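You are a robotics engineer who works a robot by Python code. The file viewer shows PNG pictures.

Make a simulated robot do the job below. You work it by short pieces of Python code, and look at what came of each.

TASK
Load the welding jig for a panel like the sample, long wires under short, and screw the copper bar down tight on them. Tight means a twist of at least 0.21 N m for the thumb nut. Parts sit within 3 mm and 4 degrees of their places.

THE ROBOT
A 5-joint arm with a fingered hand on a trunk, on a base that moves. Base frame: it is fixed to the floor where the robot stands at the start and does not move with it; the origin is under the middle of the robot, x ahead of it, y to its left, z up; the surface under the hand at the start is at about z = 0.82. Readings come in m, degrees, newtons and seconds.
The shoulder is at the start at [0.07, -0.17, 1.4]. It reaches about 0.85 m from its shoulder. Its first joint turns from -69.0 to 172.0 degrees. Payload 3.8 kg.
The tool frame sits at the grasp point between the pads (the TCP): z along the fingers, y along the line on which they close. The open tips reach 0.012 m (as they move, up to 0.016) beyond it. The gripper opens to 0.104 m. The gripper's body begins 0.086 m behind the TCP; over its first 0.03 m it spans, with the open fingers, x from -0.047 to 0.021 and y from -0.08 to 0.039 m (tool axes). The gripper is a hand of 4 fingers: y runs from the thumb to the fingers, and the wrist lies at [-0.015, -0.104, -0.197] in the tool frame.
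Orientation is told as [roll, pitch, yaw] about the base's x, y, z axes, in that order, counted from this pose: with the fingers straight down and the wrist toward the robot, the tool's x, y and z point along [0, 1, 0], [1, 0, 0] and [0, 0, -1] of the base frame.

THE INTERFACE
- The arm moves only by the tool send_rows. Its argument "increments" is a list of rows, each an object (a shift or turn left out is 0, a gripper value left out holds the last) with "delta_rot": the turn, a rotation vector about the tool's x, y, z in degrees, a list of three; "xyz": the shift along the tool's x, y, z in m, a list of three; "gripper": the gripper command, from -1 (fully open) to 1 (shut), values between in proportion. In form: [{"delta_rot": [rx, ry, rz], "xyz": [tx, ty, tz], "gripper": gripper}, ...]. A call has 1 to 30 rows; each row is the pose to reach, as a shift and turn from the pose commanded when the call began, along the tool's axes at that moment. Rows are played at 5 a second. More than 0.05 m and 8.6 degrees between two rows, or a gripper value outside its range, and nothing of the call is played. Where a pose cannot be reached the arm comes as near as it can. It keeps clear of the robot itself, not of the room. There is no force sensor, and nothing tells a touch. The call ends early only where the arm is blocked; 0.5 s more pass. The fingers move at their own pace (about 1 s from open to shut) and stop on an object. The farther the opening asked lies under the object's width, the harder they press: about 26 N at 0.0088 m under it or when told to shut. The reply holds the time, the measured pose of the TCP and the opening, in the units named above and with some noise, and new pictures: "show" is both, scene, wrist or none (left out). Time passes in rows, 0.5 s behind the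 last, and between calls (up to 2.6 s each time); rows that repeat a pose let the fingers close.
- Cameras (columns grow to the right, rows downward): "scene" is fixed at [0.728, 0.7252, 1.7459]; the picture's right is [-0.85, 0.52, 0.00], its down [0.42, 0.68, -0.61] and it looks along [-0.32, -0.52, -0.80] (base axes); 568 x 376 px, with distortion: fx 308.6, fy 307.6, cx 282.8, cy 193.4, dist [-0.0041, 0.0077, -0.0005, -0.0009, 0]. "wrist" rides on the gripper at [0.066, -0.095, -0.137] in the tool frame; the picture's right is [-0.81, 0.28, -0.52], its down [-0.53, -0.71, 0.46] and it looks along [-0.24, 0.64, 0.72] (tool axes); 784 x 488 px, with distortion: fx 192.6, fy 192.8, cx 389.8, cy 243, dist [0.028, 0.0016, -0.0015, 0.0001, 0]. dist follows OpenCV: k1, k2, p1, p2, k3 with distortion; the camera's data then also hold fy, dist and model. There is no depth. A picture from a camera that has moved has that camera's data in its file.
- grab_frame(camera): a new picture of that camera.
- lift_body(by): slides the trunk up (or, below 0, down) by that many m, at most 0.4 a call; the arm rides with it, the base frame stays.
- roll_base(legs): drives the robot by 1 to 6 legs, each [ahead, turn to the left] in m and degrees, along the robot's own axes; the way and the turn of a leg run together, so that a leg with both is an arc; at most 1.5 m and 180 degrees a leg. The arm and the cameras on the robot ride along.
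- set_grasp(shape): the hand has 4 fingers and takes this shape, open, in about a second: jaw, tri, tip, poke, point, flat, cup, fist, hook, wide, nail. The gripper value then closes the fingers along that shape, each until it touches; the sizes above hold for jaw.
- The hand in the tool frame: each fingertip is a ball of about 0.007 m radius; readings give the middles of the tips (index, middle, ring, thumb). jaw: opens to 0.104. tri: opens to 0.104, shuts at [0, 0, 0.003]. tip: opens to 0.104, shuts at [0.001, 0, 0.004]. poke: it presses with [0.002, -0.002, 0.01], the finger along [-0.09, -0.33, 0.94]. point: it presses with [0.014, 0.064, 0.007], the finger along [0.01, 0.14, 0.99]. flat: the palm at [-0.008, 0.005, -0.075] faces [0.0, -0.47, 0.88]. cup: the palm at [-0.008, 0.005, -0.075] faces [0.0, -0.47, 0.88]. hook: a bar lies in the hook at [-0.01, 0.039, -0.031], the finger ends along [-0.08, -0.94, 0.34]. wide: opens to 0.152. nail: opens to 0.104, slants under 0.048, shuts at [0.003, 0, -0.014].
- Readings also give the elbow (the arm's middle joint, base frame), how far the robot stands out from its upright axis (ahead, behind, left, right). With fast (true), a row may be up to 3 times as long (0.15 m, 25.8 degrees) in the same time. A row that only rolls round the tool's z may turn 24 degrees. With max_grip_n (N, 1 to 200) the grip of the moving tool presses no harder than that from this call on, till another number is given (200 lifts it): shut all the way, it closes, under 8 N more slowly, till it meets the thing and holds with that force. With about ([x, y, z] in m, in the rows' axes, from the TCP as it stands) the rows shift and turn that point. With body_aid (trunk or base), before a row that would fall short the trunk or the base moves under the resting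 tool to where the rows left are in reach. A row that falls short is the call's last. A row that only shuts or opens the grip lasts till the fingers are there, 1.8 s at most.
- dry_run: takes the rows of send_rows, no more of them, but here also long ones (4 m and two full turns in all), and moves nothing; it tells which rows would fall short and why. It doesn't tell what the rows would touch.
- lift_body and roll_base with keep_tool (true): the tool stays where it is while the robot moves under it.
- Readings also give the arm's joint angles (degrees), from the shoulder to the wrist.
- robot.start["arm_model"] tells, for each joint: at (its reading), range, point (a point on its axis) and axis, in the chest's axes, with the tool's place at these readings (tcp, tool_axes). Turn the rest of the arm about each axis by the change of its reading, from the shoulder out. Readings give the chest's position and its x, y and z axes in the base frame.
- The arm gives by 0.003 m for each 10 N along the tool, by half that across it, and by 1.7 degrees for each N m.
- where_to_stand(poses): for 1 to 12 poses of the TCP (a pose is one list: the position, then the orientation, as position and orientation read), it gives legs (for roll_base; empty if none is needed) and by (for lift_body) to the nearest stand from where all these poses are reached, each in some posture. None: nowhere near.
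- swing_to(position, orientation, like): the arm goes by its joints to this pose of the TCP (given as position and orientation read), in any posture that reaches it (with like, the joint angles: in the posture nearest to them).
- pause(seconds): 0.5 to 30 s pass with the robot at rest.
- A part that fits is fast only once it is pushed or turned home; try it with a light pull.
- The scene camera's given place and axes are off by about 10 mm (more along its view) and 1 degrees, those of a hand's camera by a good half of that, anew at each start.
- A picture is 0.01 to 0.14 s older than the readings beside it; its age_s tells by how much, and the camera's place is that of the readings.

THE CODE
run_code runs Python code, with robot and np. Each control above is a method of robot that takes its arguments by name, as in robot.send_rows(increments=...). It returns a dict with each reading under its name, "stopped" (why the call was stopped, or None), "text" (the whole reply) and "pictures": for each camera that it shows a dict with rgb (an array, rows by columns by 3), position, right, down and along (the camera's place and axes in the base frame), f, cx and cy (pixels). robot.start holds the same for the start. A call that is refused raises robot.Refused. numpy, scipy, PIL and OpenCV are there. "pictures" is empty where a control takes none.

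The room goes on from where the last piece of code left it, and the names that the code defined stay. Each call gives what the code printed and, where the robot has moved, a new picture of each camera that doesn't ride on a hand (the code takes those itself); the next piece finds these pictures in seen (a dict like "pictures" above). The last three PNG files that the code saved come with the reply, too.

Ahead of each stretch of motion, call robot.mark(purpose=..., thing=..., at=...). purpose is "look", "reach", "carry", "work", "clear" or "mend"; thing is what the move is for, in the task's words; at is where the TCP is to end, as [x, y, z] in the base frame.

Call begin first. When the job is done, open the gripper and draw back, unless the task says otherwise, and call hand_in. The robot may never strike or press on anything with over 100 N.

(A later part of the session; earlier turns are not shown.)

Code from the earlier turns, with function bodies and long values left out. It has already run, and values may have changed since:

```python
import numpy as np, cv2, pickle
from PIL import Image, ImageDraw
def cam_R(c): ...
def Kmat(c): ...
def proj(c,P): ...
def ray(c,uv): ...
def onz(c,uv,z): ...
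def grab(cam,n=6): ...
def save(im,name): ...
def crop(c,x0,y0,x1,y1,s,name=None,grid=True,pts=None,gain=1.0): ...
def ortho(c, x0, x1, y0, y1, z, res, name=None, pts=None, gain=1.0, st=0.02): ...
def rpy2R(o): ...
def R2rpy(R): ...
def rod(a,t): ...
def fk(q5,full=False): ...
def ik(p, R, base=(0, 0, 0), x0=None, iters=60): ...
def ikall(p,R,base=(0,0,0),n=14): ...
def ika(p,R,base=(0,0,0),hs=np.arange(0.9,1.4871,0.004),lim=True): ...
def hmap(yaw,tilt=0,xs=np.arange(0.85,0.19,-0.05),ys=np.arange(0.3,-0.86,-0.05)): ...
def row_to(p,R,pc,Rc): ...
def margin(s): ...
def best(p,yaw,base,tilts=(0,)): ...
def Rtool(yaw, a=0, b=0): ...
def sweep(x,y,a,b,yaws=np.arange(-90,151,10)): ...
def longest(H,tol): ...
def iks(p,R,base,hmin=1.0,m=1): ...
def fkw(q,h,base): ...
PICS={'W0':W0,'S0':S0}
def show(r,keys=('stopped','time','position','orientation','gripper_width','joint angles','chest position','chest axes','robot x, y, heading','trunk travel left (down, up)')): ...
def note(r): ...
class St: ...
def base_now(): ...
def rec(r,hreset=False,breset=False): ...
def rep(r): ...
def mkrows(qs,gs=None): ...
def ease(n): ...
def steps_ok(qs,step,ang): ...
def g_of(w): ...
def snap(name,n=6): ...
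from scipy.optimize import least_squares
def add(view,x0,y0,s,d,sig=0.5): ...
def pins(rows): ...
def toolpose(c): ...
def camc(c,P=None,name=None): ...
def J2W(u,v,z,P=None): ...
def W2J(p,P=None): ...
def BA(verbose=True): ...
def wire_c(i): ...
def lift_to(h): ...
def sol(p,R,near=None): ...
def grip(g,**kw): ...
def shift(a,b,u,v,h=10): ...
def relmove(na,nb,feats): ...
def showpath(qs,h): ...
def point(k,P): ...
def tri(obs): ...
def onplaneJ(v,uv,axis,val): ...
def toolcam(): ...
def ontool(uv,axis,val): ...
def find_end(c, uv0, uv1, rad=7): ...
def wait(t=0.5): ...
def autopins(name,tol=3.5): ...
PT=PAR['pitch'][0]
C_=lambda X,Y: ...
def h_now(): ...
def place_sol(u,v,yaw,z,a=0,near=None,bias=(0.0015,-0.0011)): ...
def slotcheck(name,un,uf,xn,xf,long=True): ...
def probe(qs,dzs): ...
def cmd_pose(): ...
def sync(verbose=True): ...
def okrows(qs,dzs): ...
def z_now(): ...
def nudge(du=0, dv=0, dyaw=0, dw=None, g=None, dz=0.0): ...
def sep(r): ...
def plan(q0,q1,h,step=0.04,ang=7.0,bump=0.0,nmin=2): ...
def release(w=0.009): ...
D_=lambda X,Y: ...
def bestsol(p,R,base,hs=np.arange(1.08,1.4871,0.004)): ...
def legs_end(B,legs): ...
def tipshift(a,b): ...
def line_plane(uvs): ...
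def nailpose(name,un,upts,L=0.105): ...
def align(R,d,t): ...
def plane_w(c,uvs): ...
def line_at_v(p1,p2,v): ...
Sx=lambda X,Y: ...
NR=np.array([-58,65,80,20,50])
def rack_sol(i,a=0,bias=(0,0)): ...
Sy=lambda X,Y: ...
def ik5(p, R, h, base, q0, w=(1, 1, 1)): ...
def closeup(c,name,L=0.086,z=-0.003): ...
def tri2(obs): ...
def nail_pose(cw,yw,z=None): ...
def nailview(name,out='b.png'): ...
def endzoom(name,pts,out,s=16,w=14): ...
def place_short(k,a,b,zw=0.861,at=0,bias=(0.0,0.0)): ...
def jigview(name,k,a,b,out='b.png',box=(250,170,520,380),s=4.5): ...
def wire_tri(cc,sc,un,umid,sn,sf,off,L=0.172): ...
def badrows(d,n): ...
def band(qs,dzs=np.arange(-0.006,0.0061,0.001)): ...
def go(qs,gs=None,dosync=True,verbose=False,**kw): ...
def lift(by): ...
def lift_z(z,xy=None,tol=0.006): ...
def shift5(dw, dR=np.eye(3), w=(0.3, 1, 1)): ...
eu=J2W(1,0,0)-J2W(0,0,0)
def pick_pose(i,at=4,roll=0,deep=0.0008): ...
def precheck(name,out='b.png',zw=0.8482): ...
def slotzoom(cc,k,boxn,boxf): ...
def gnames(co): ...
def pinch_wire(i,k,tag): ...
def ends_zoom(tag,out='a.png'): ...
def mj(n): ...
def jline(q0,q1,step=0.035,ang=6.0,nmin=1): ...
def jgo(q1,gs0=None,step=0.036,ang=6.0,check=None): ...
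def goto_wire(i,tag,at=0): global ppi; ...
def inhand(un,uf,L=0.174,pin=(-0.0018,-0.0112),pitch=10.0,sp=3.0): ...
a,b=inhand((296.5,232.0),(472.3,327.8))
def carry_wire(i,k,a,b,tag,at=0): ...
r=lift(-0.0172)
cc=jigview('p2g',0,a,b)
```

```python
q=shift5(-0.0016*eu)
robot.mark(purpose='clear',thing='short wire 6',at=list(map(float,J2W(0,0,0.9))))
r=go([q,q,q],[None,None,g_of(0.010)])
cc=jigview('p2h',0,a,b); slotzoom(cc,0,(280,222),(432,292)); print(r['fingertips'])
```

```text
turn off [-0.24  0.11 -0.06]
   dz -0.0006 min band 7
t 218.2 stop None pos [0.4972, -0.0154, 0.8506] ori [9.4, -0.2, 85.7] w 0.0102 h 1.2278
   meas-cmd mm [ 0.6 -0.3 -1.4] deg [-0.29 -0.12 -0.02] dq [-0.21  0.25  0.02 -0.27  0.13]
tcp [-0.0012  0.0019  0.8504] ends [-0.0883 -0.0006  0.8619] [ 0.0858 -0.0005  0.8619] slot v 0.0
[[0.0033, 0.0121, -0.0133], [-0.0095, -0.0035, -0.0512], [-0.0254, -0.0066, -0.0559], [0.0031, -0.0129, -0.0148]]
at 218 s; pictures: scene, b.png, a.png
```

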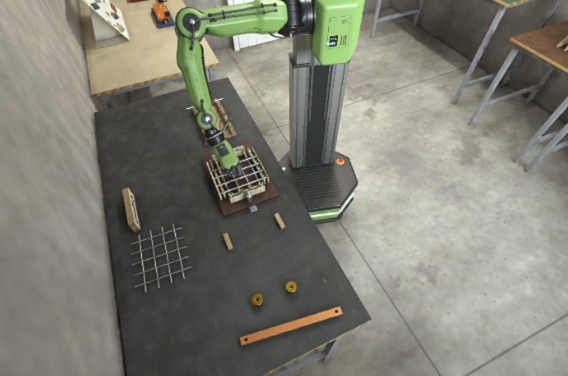

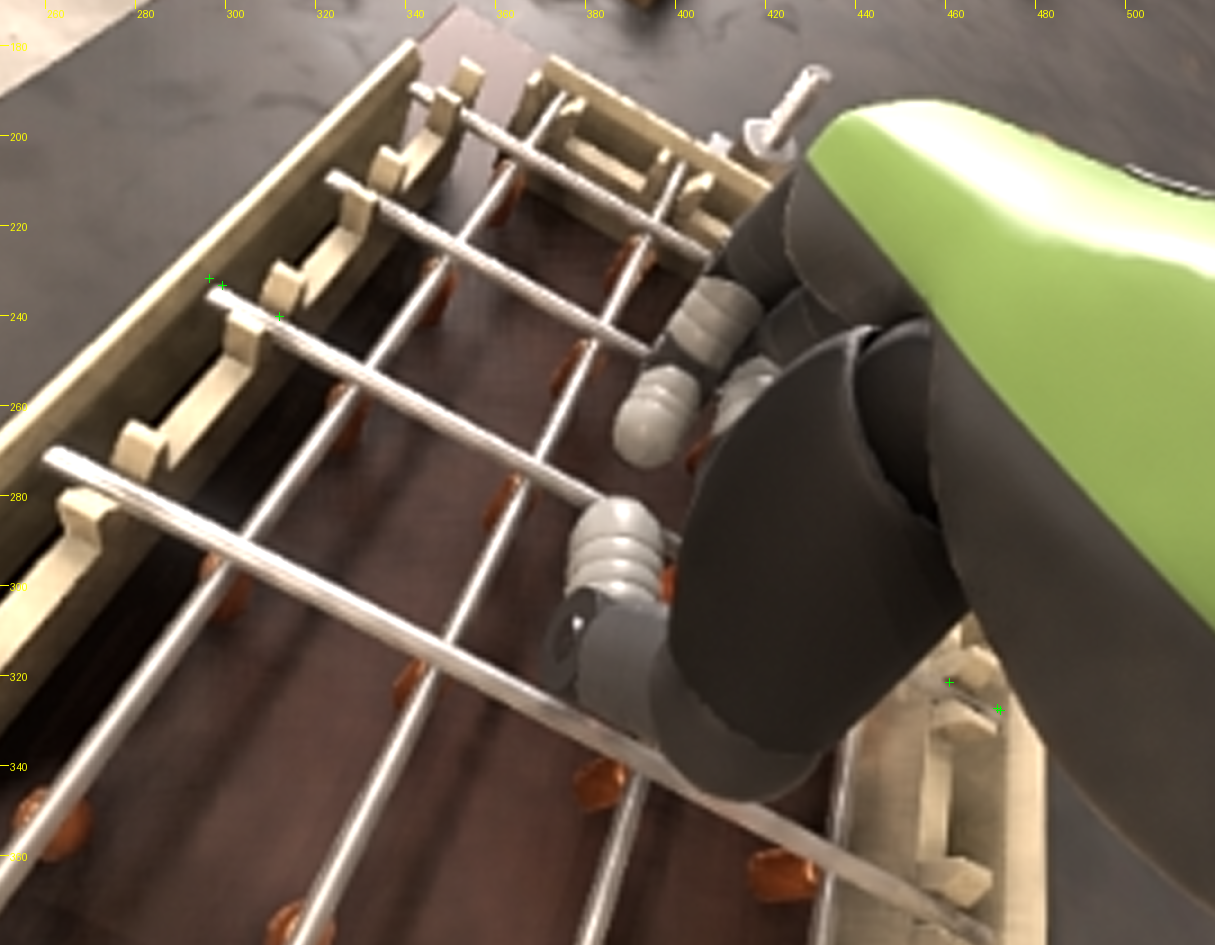

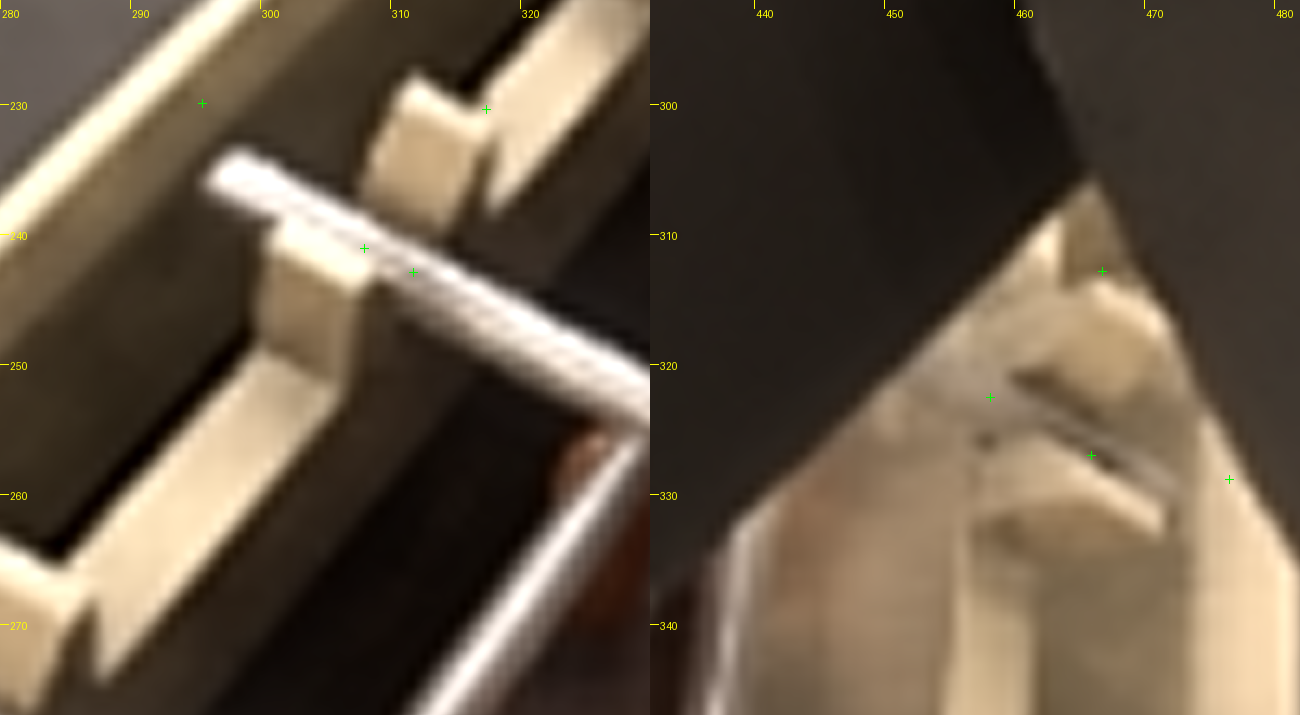

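```python
def goto_wire(i,tag,at=0):
    global ppi
    ppi,Rp=pick_pose(i,at); s=sol(ppi,Rp,NR); print(s)
    robot.mark(purpose='reach',thing='short wire %d'%i,at=list(map(float,ppi)))
    lift(s[5]+0.030-h_now())
    c=snap(tag+'a'); crop(camc(c),230,200,520,440,4,'a.png',gain=1.1)
    def chk(zs): assert min(z[2] for z in zs)>0.857 and all(z[2]>0.90 for z in zs if z[1]>-0.2),zs
    r=jgo(s[:5],g_of(0.012),check=chk,step=0.047,ang=8)
    cc=precheck(tag+'b'); print(cc['tool'][0]-ppi)
goto_wire(9,'p3')
```

```text
[-61.9318  52.1395  53.3346  49.2032  38.1388   1.3984]
t 221.1 stop None pos [0.4972, -0.0155, 1.0527] ori [9.5, -0.4, 85.6] w 0.0102 h 1.4288
   meas-cmd mm [ 0.6 -0.4 -1. ] deg [-0.09 -0.04 -0.12] dq [-0.11  0.05  0.02 -0.17  0.13]
   rows 20
   sync mm [ 1.8 -2.7 -4.6] [-0.21  0.22 -0.07]
t 223.7 stop None pos [0.5395, -0.2207, 0.9426] ori [5.4, -2.5, 85.5] w 0.0116 h 1.4289
   meas-cmd mm [-0.5  0.3 -0.3] deg [-0.17  0.08  0.2 ] dq [0. 0. 0. 0. 0.]
FELL SHORT/STOPPED: None out of reach, approached as far as the arm can: row 11 (row 11: the arm can't take that pose from this posture; short by 0.022 m and 1.0 degrees)
   rows 10
   dz -0.0005 min band 7
t 226.1 stop None pos [0.4439, -0.4663, 0.8667] ori [0.0, -0.1, 83.9] w 0.0116 h 1.429
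   meas-cmd mm [0.  0.  0.1] deg [ 0.1  -0.01  0.05] dq [ 0.13 -0.04 -0.23  0.4  -0.24]
[0.0005 0.     0.0295]
at 226 s; pictures: scene, a.png, b.png
```

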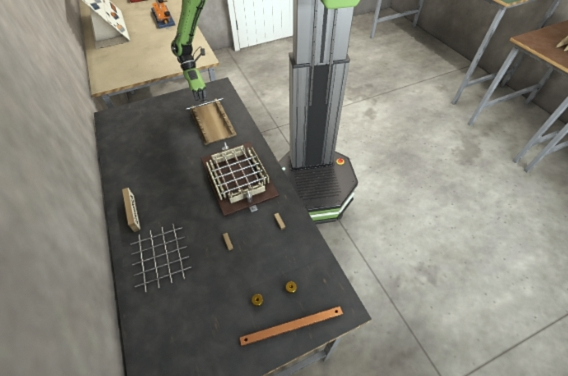

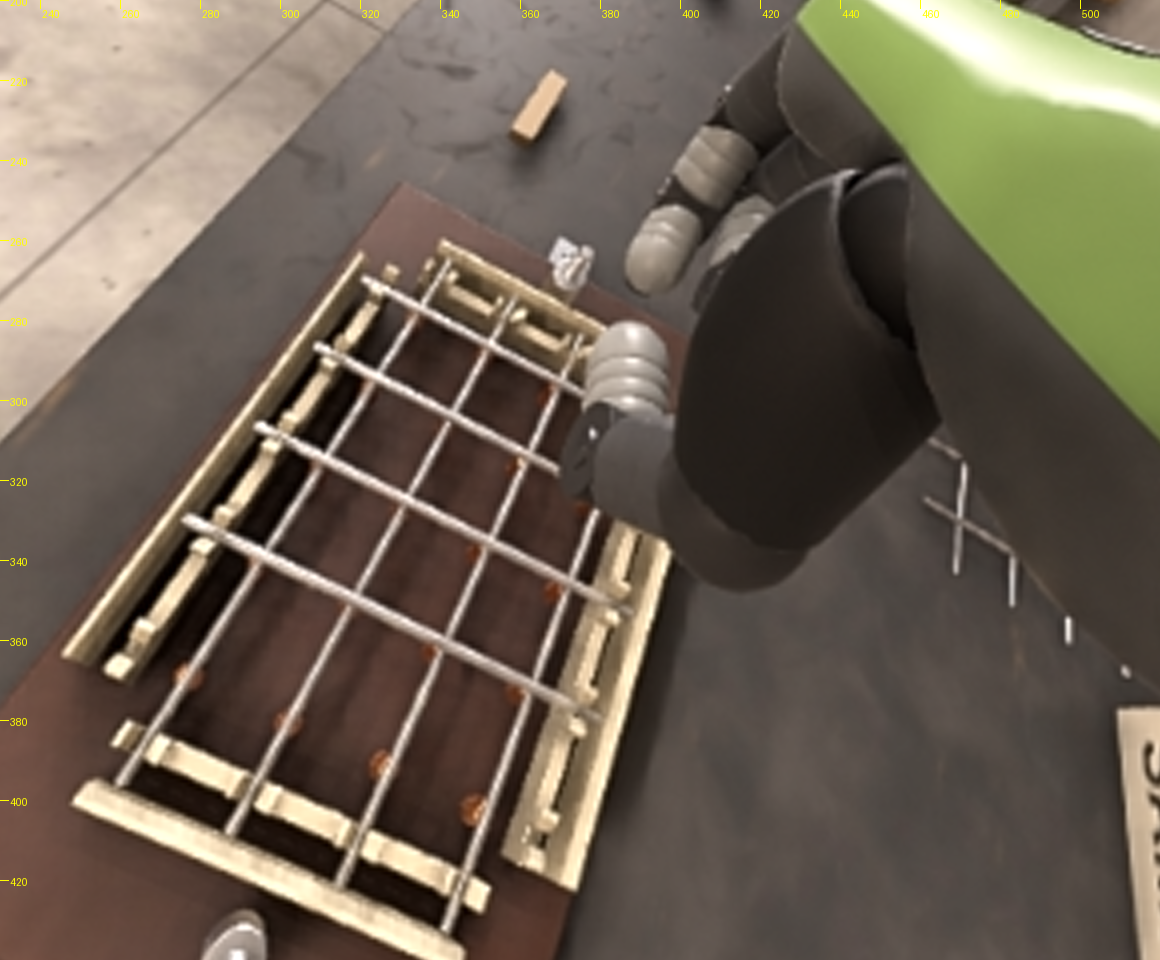

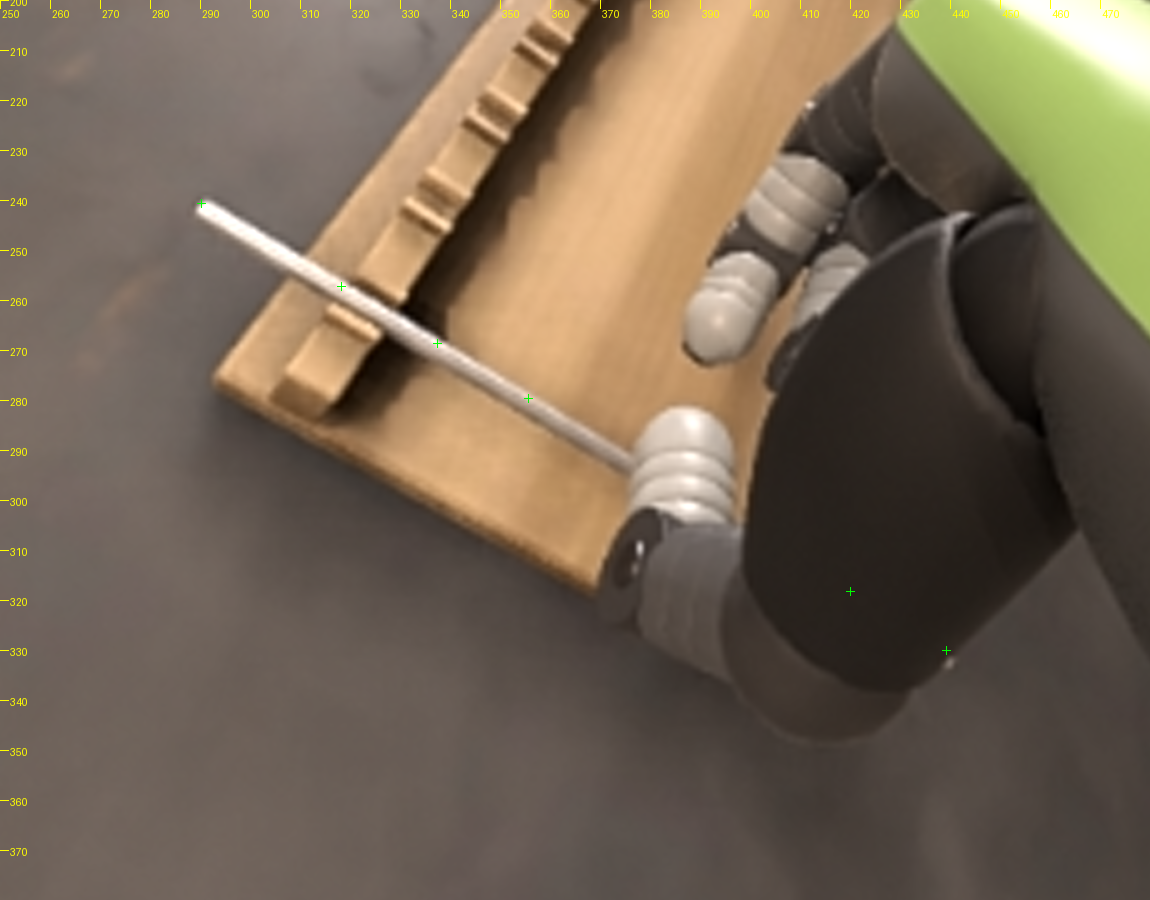

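```python
pinch_wire(9,-2,'p3')
```

```text
t 227.1 stop None pos [0.445, -0.4667, 0.8363] ori [0.0, -0.1, 84.0] w 0.0116 h 1.3985
   meas-cmd mm [ 1.1 -0.3 -0.1] deg [ 0.1  -0.01  0.15] dq [ 0.03 -0.04 -0.23  0.4  -0.14]
t 228.2 stop None pos [0.4451, -0.4662, 0.8359] ori [0.0, -0.1, 84.0] w 0.001 h 1.3985
   meas-cmd mm [ 1.2  0.2 -0.5] deg [ 0.1  -0.01  0.15] dq [ 0.03 -0.04 -0.13  0.4  -0.14]
   tips [[0.0044, 0.0049, -0.0137], [-0.0088, -0.0038, -0.0503], [-0.0256, -0.0072, -0.0588], [0.0035, -0.0093, -0.016]]
[ 0.4447 -0.4656  0.8357]
t 229.4 stop None pos [0.4443, -0.4671, 0.8793] ori [0.1, -0.1, 84.0] w 0.0003 h 1.4399
   meas-cmd mm [ 0.4 -0.7  1. ] deg [0.11 0.09 0.15] dq [-0.07  0.06 -0.13  0.5  -0.14]
[[0.0054, 0.0041, -0.0132], [-0.0094, -0.0033, -0.0572], [-0.0253, -0.0047, -0.0636], [0.0028, -0.0096, -0.0154]]
at 229 s; pictures: scene, a.png, b.png
```

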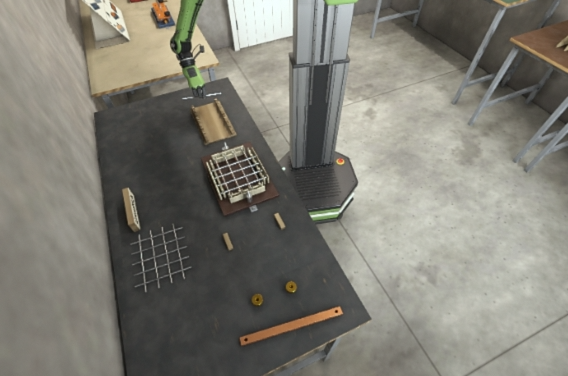

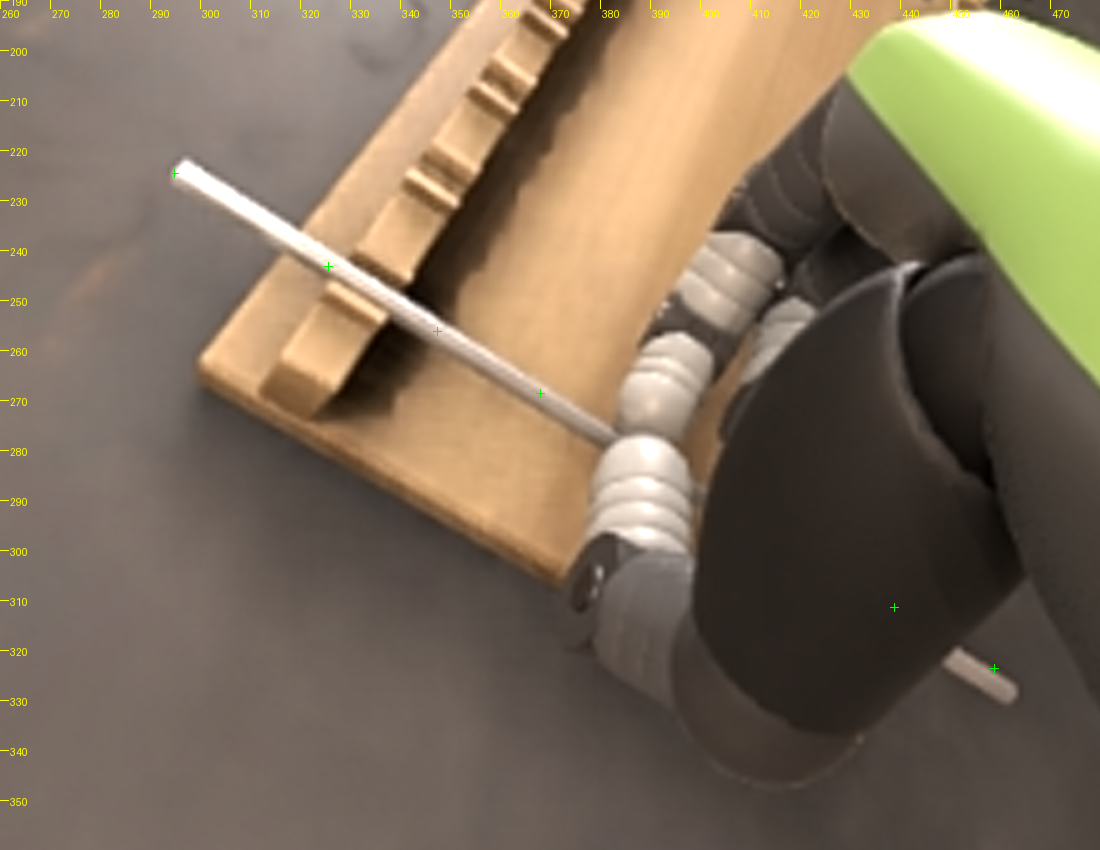

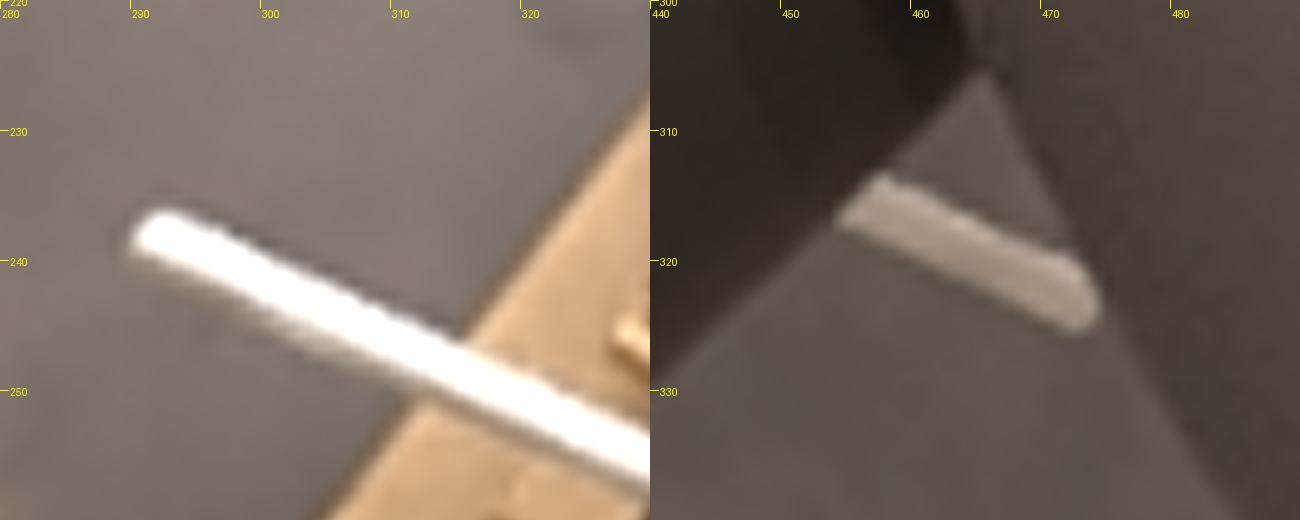

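```python
a,b=inhand((290.9,238.3),(473.8,322.8))
a=a+[0.0005,0,0]; b=a+(b-a)/np.linalg.norm(b-a)*0.174
cc=carry_wire(9,-2,a,b,'p3',at=6)
```

```text
near [ 0.0882 -0.0044  0.005 ] far [-0.0832 -0.0027 -0.0276] mid [ 0.0025 -0.0036 -0.0113] pitch 10.8 yaw -0.6 [ 0.7 -1.8  0.1  0.3  0.7]
[ 0.4897 -0.0913  0.8491] [-58.4971  99.9887  93.7561  12.5382  93.6462   1.2861]
   rows 16
   dz -0.0017 min band 6
t 233.0 stop None pos [0.4877, -0.0914, 1.0014] ori [10.5, 6.0, 82.3] w 0.0003 h 1.4414
   meas-cmd mm [-2.  -0.1 -2. ] deg [ 0.03 -0.19  0.05] dq [-0.1   0.01  0.34 -0.44 -0.25]
[[0.0054, 0.0041, -0.0132], [-0.0094, -0.0033, -0.0572], [-0.0253, -0.0047, -0.0636], [0.0028, -0.0096, -0.0154]]
t 235.1 stop None pos [0.4889, -0.0919, 0.87] ori [10.5, 6.0, 82.4] w 0.0003 h 1.3069
   meas-cmd mm [-0.8 -0.6  0.6] deg [ 0.03 -0.19  0.15] dq [-0.   -0.09  0.24 -0.34 -0.25]
[[0.0054, 0.0041, -0.0132], [-0.0094, -0.0033, -0.0572], [-0.0253, -0.0047, -0.0636], [0.0028, -0.0096, -0.0154]]
tcp [ 0.0002 -0.0749  0.8691] ends [-0.0879 -0.0774  0.8807] [ 0.0861 -0.077   0.8814] slot v -0.07633517854495492
at 235 s; pictures: scene, c.png, b.png, a.png
```

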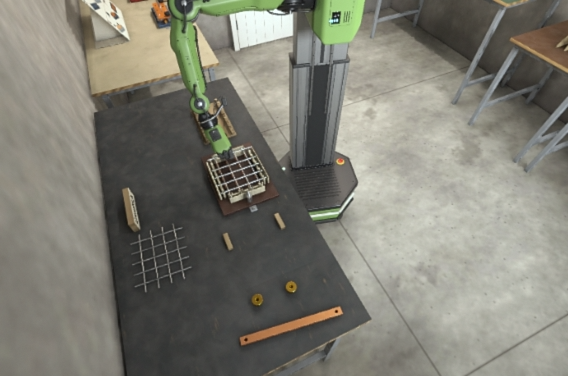

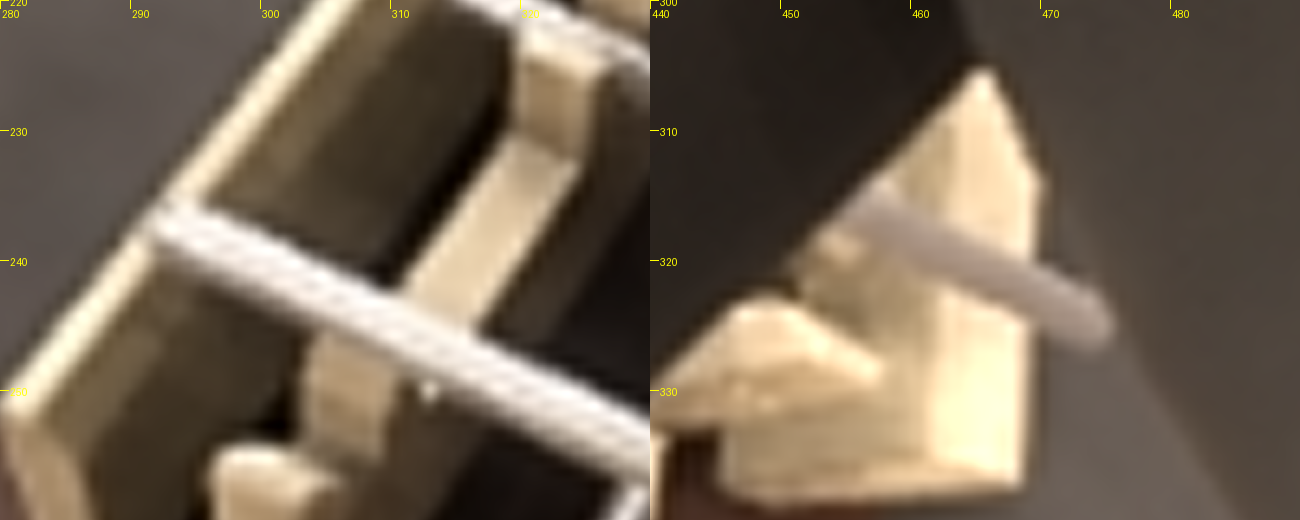

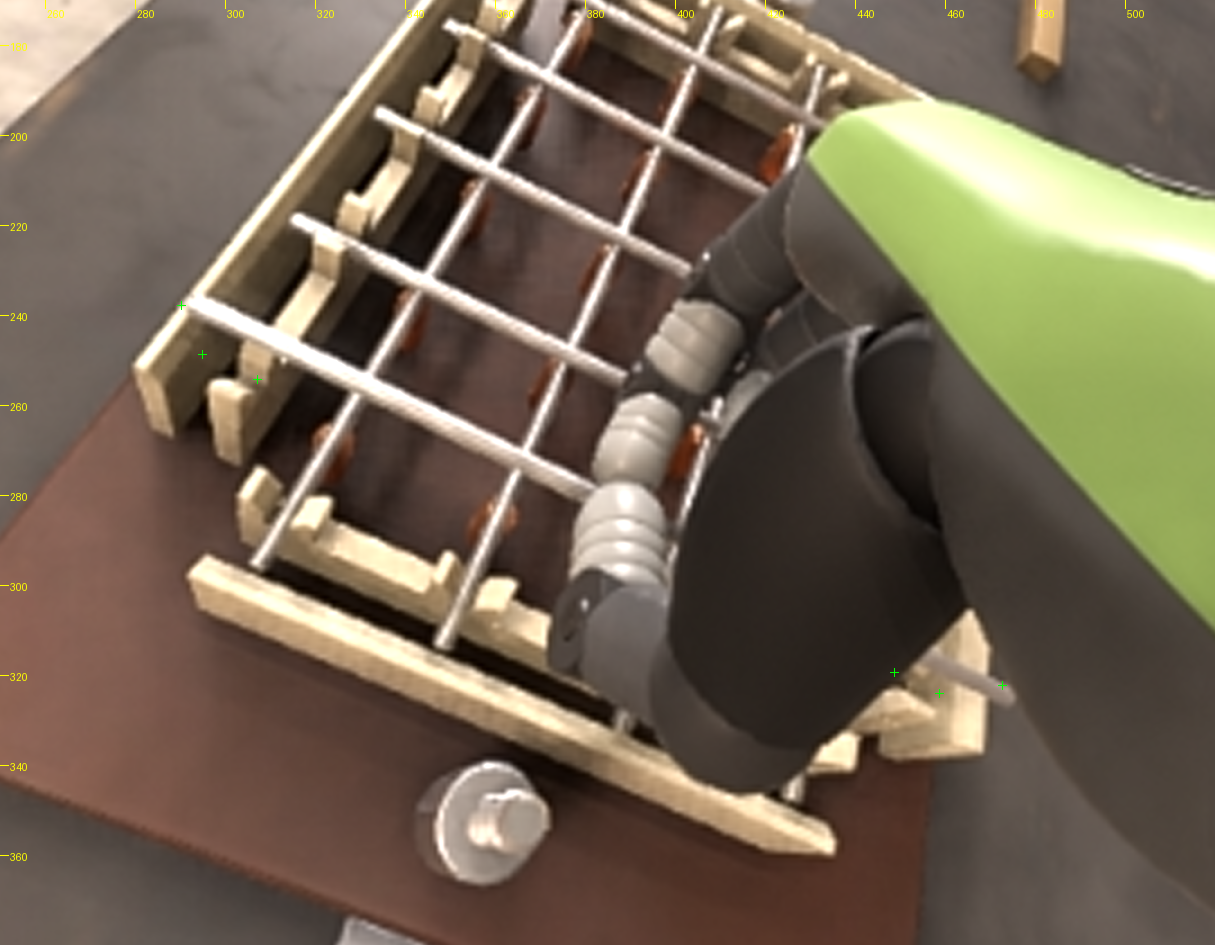

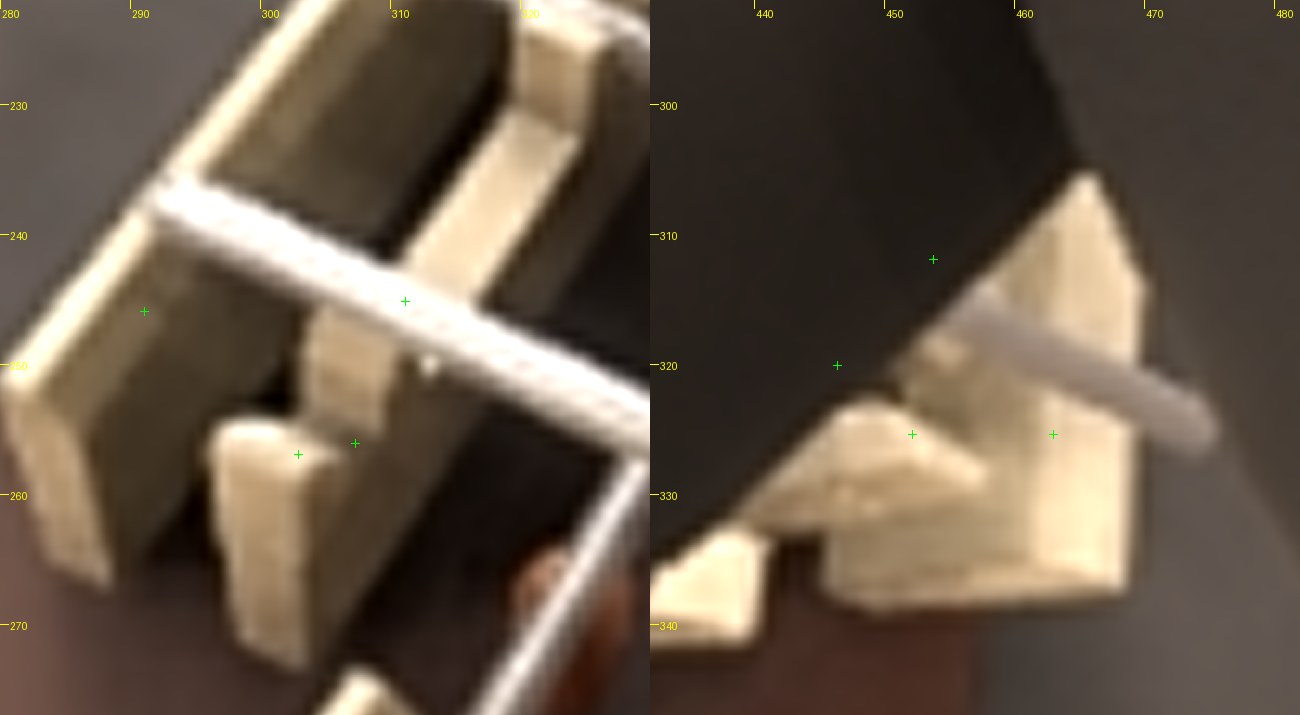

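```python
r=lift(-0.018); print(r['fingertips'])
cc=jigview('p3g',-2,a,b); slotzoom(cc,-2,(280,222),(432,292))
```

```text
t 236.0 stop None pos [0.4892, -0.0922, 0.8491] ori [10.5, 6.0, 82.4] w 0.0003 h 1.2871
   meas-cmd mm [-0.5 -0.9 -2. ] deg [ 0.03 -0.19  0.15] dq [-0.    0.01  0.24 -0.24 -0.25]
[[0.0054, 0.0041, -0.0132], [-0.0094, -0.0033, -0.0572], [-0.0253, -0.0047, -0.0636], [0.0028, -0.0096, -0.0154]]
tcp [ 0.0003 -0.0752  0.8492] ends [-0.0878 -0.0778  0.8608] [ 0.0862 -0.0773  0.8614] slot v -0.07633517854495492
at 236 s; pictures: scene, b.png, a.png
```

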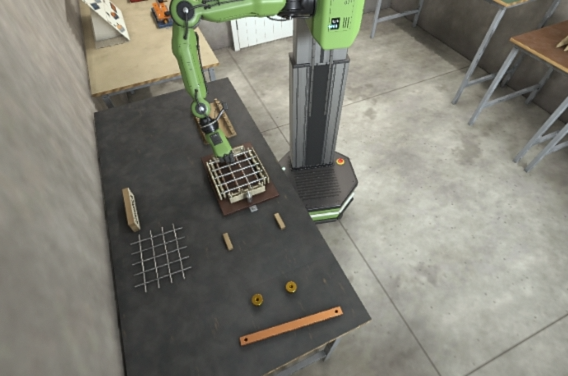

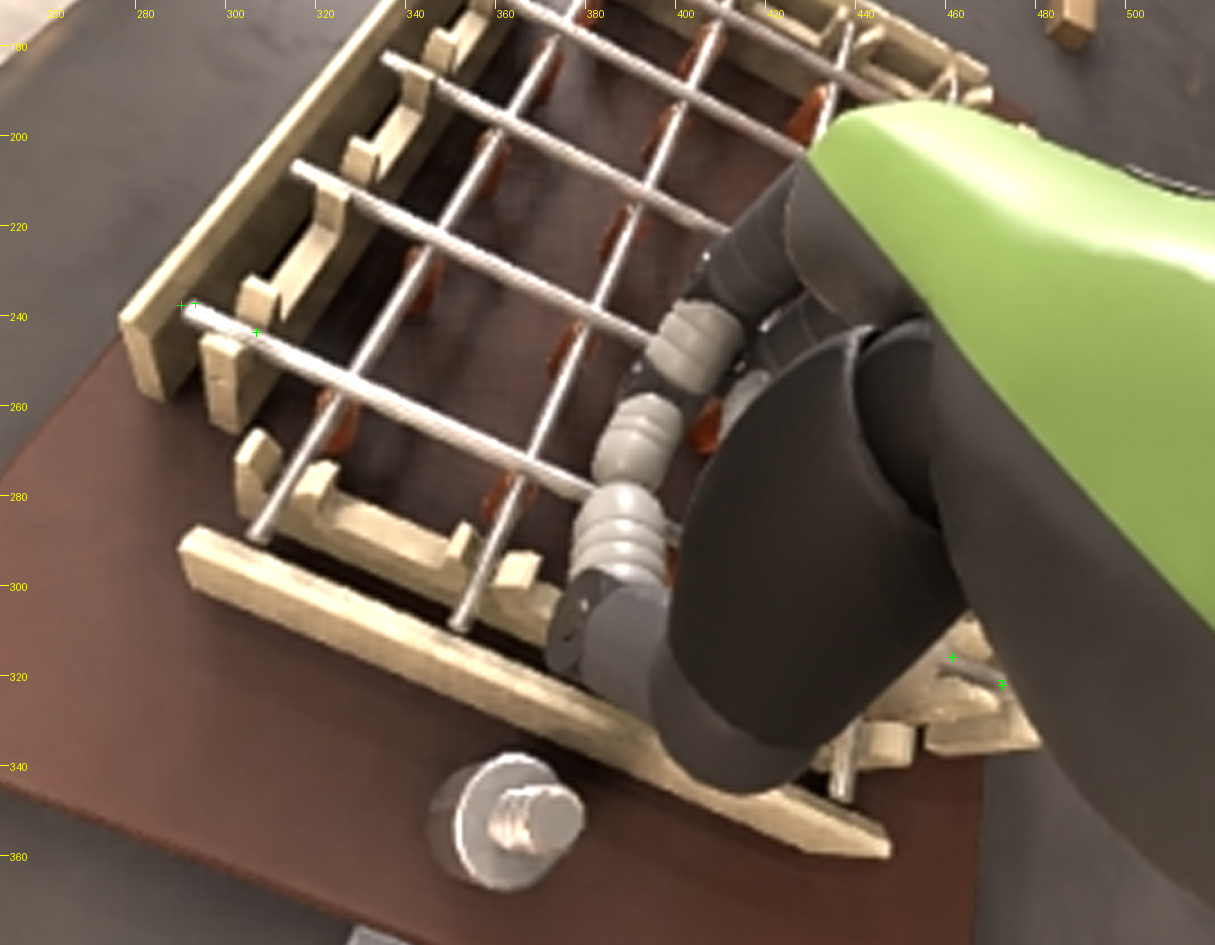

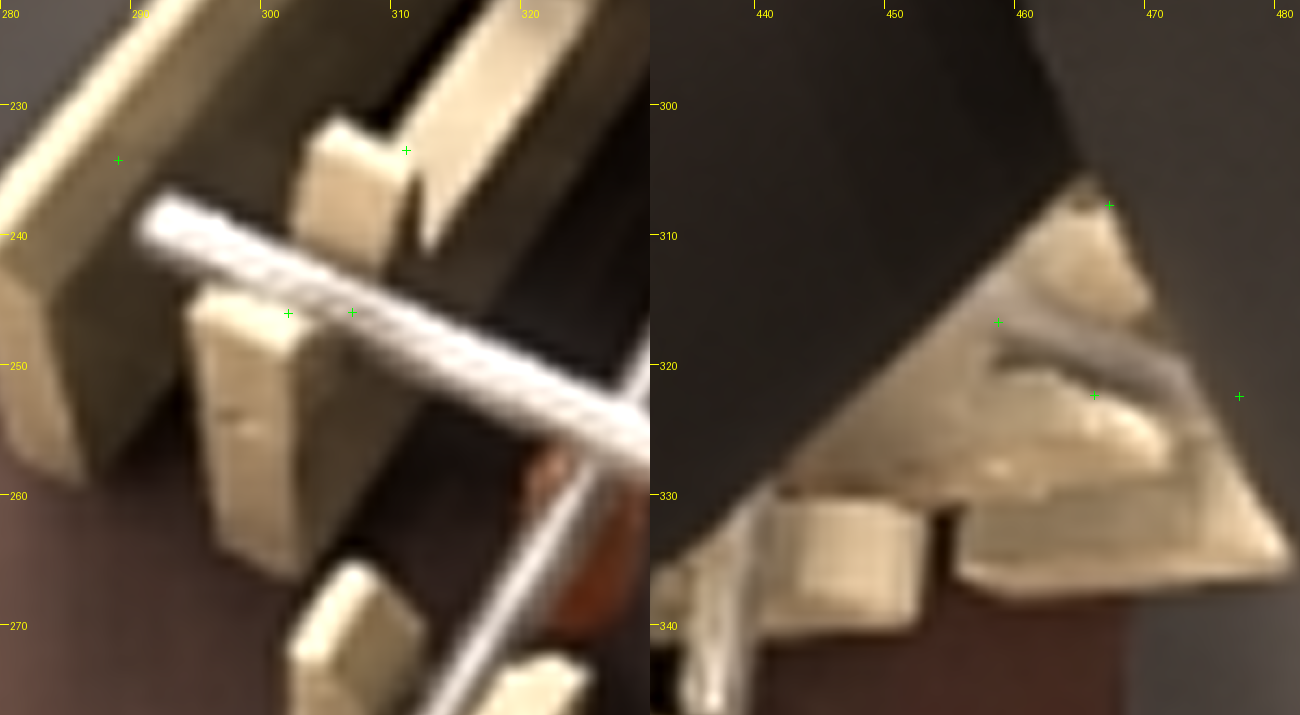

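```python
robot.mark(purpose='clear',thing='short wire 9',at=list(map(float,J2W(0,-2*PT,0.95))))
r=grip(g_of(0.009))
cc=jigview('p3h',-2,a,b); slotzoom(cc,-2,(280,222),(432,292))
crop(cc,335,325,395,380,16,'c.png',gain=1.0)
```

```text
t 237.3 stop None pos [0.4888, -0.092, 0.8492] ori [10.6, 6.0, 82.4] w 0.0095 h 1.2872
   meas-cmd mm [-0.9 -0.7 -1.8] deg [ 0.04 -0.09  0.14] dq [-0.   -0.09  0.24 -0.24 -0.35]
   tips [[0.0043, 0.0111, -0.0137], [-0.0084, -0.0041, -0.0499], [-0.0254, -0.0068, -0.0582], [0.0029, -0.0128, -0.0147]]
tcp [-0.0002 -0.0751  0.8492] ends [-0.0883 -0.0777  0.861 ] [ 0.0857 -0.0772  0.8613] slot v -0.07633517854495492
at 237 s; pictures: scene, b.png, a.png, c.png
```

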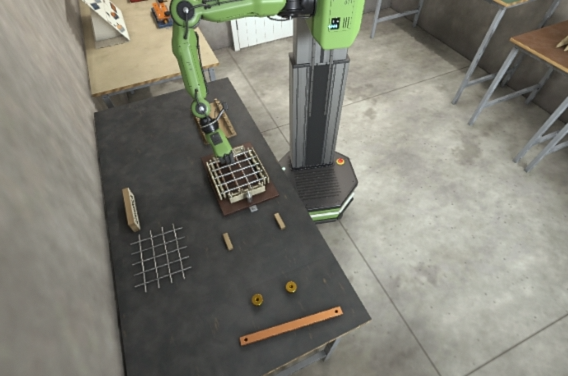

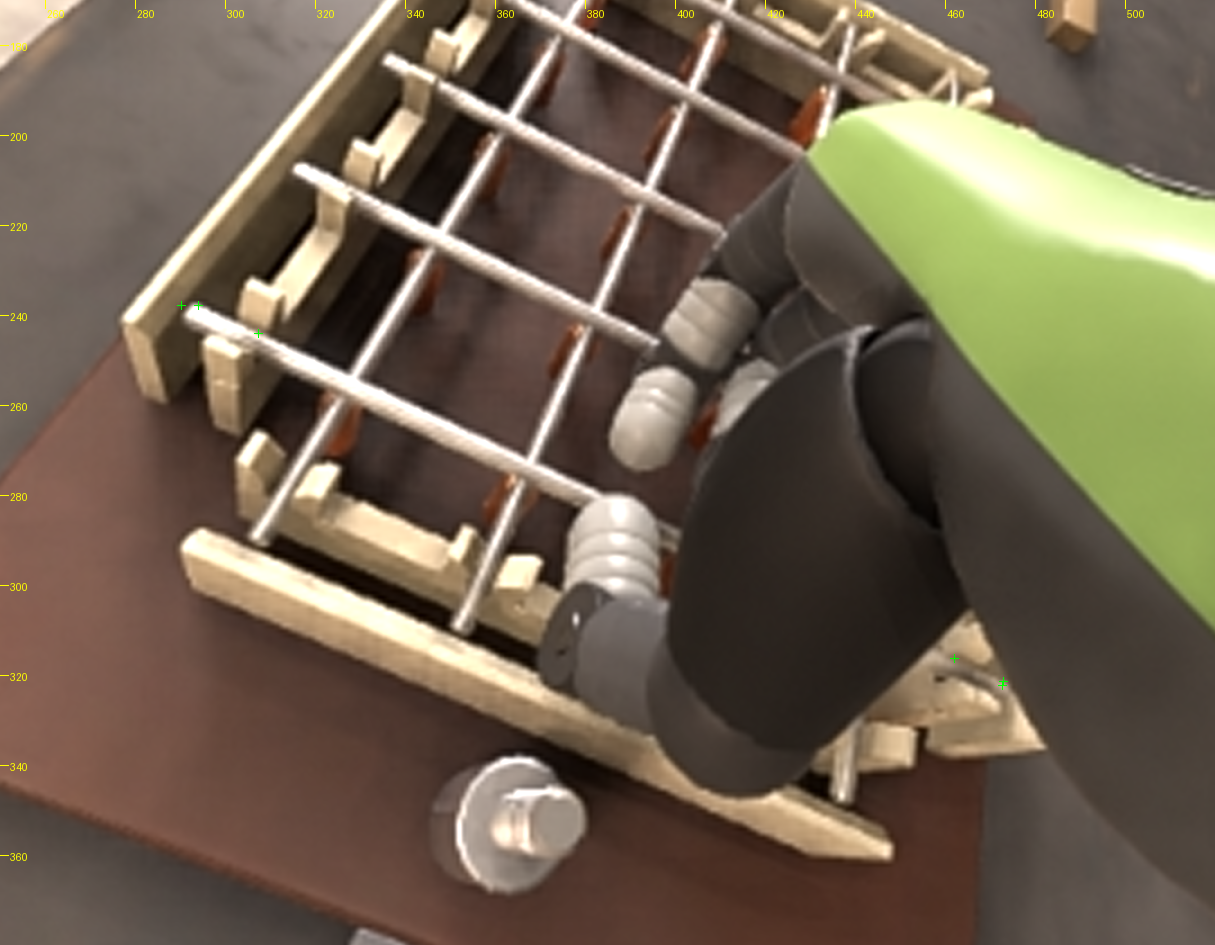

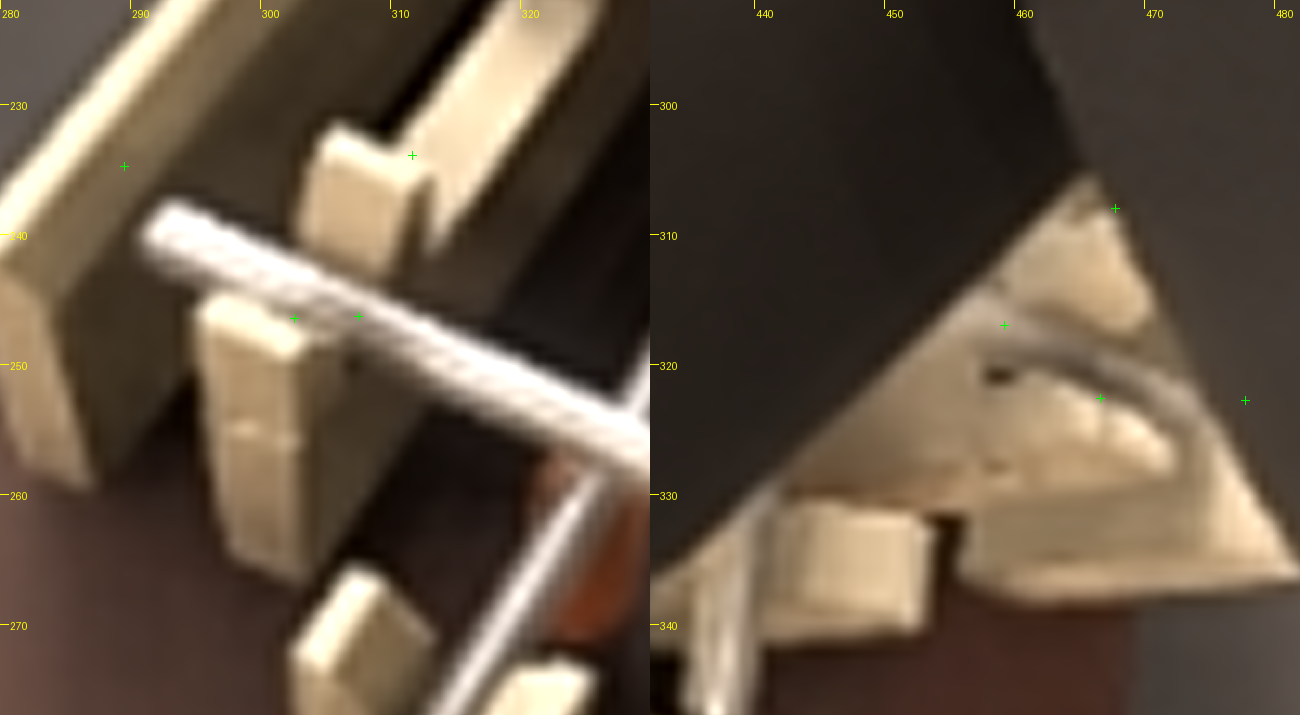

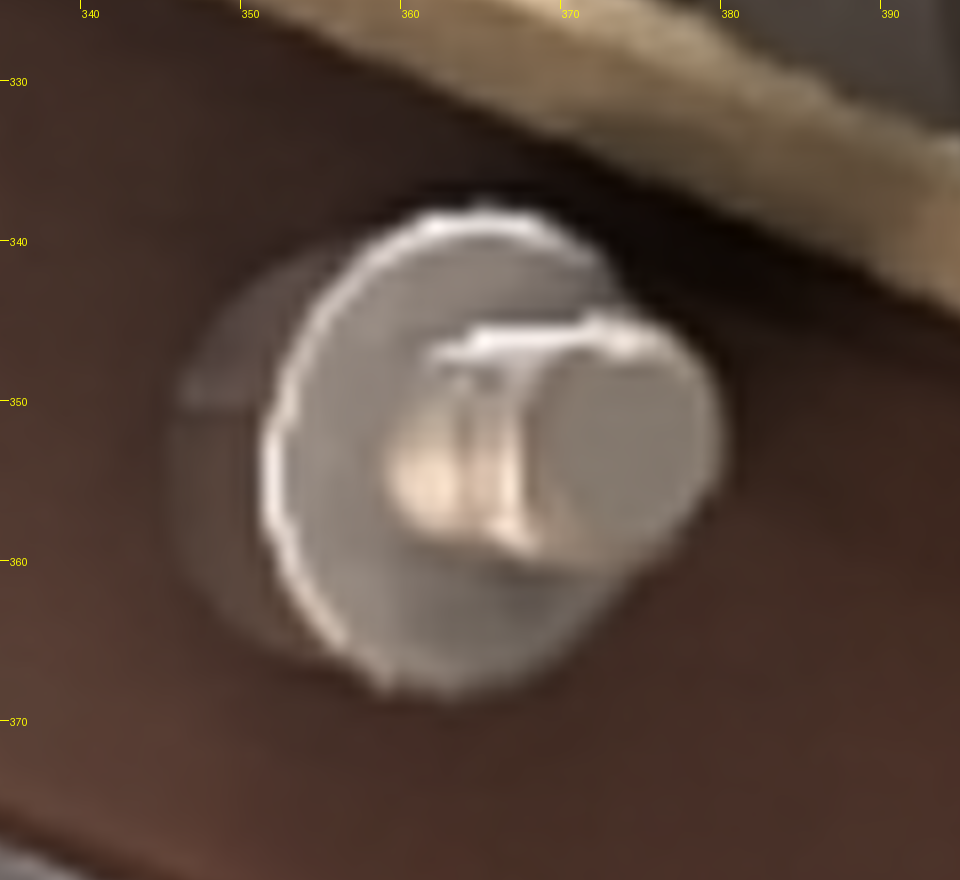

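```python
S=grab('scene',24); PICS['S17']=S; sc=camc(S)
crop(sc,225,270,355,360,9,'a.png',gain=1.2)
ims=[]
for k,box in (('o5',(360,165,440,235)),('p1aa' if 'p1aa' in PICS else 'p1a',(355,160,435,230)),('o6',(400,120,500,190)),('p3a',(375,150,455,220))):
    ims.append(crop(camc(PICS[k]),box[0],box[1],box[0]+90,box[1]+70,7,gain=1.2))
I=Image.new('RGB',(1260,980))
for i,m in enumerate(ims): I.paste(m,((i%2)*630,(i//2)*490))
I.save('b.png')
ortho(sc,0.40,0.80,0.36,0.66,0.828,0.0004,'c.png',gain=1.2)
```

```text
at 237 s; pictures: a.png, b.png, c.png
```

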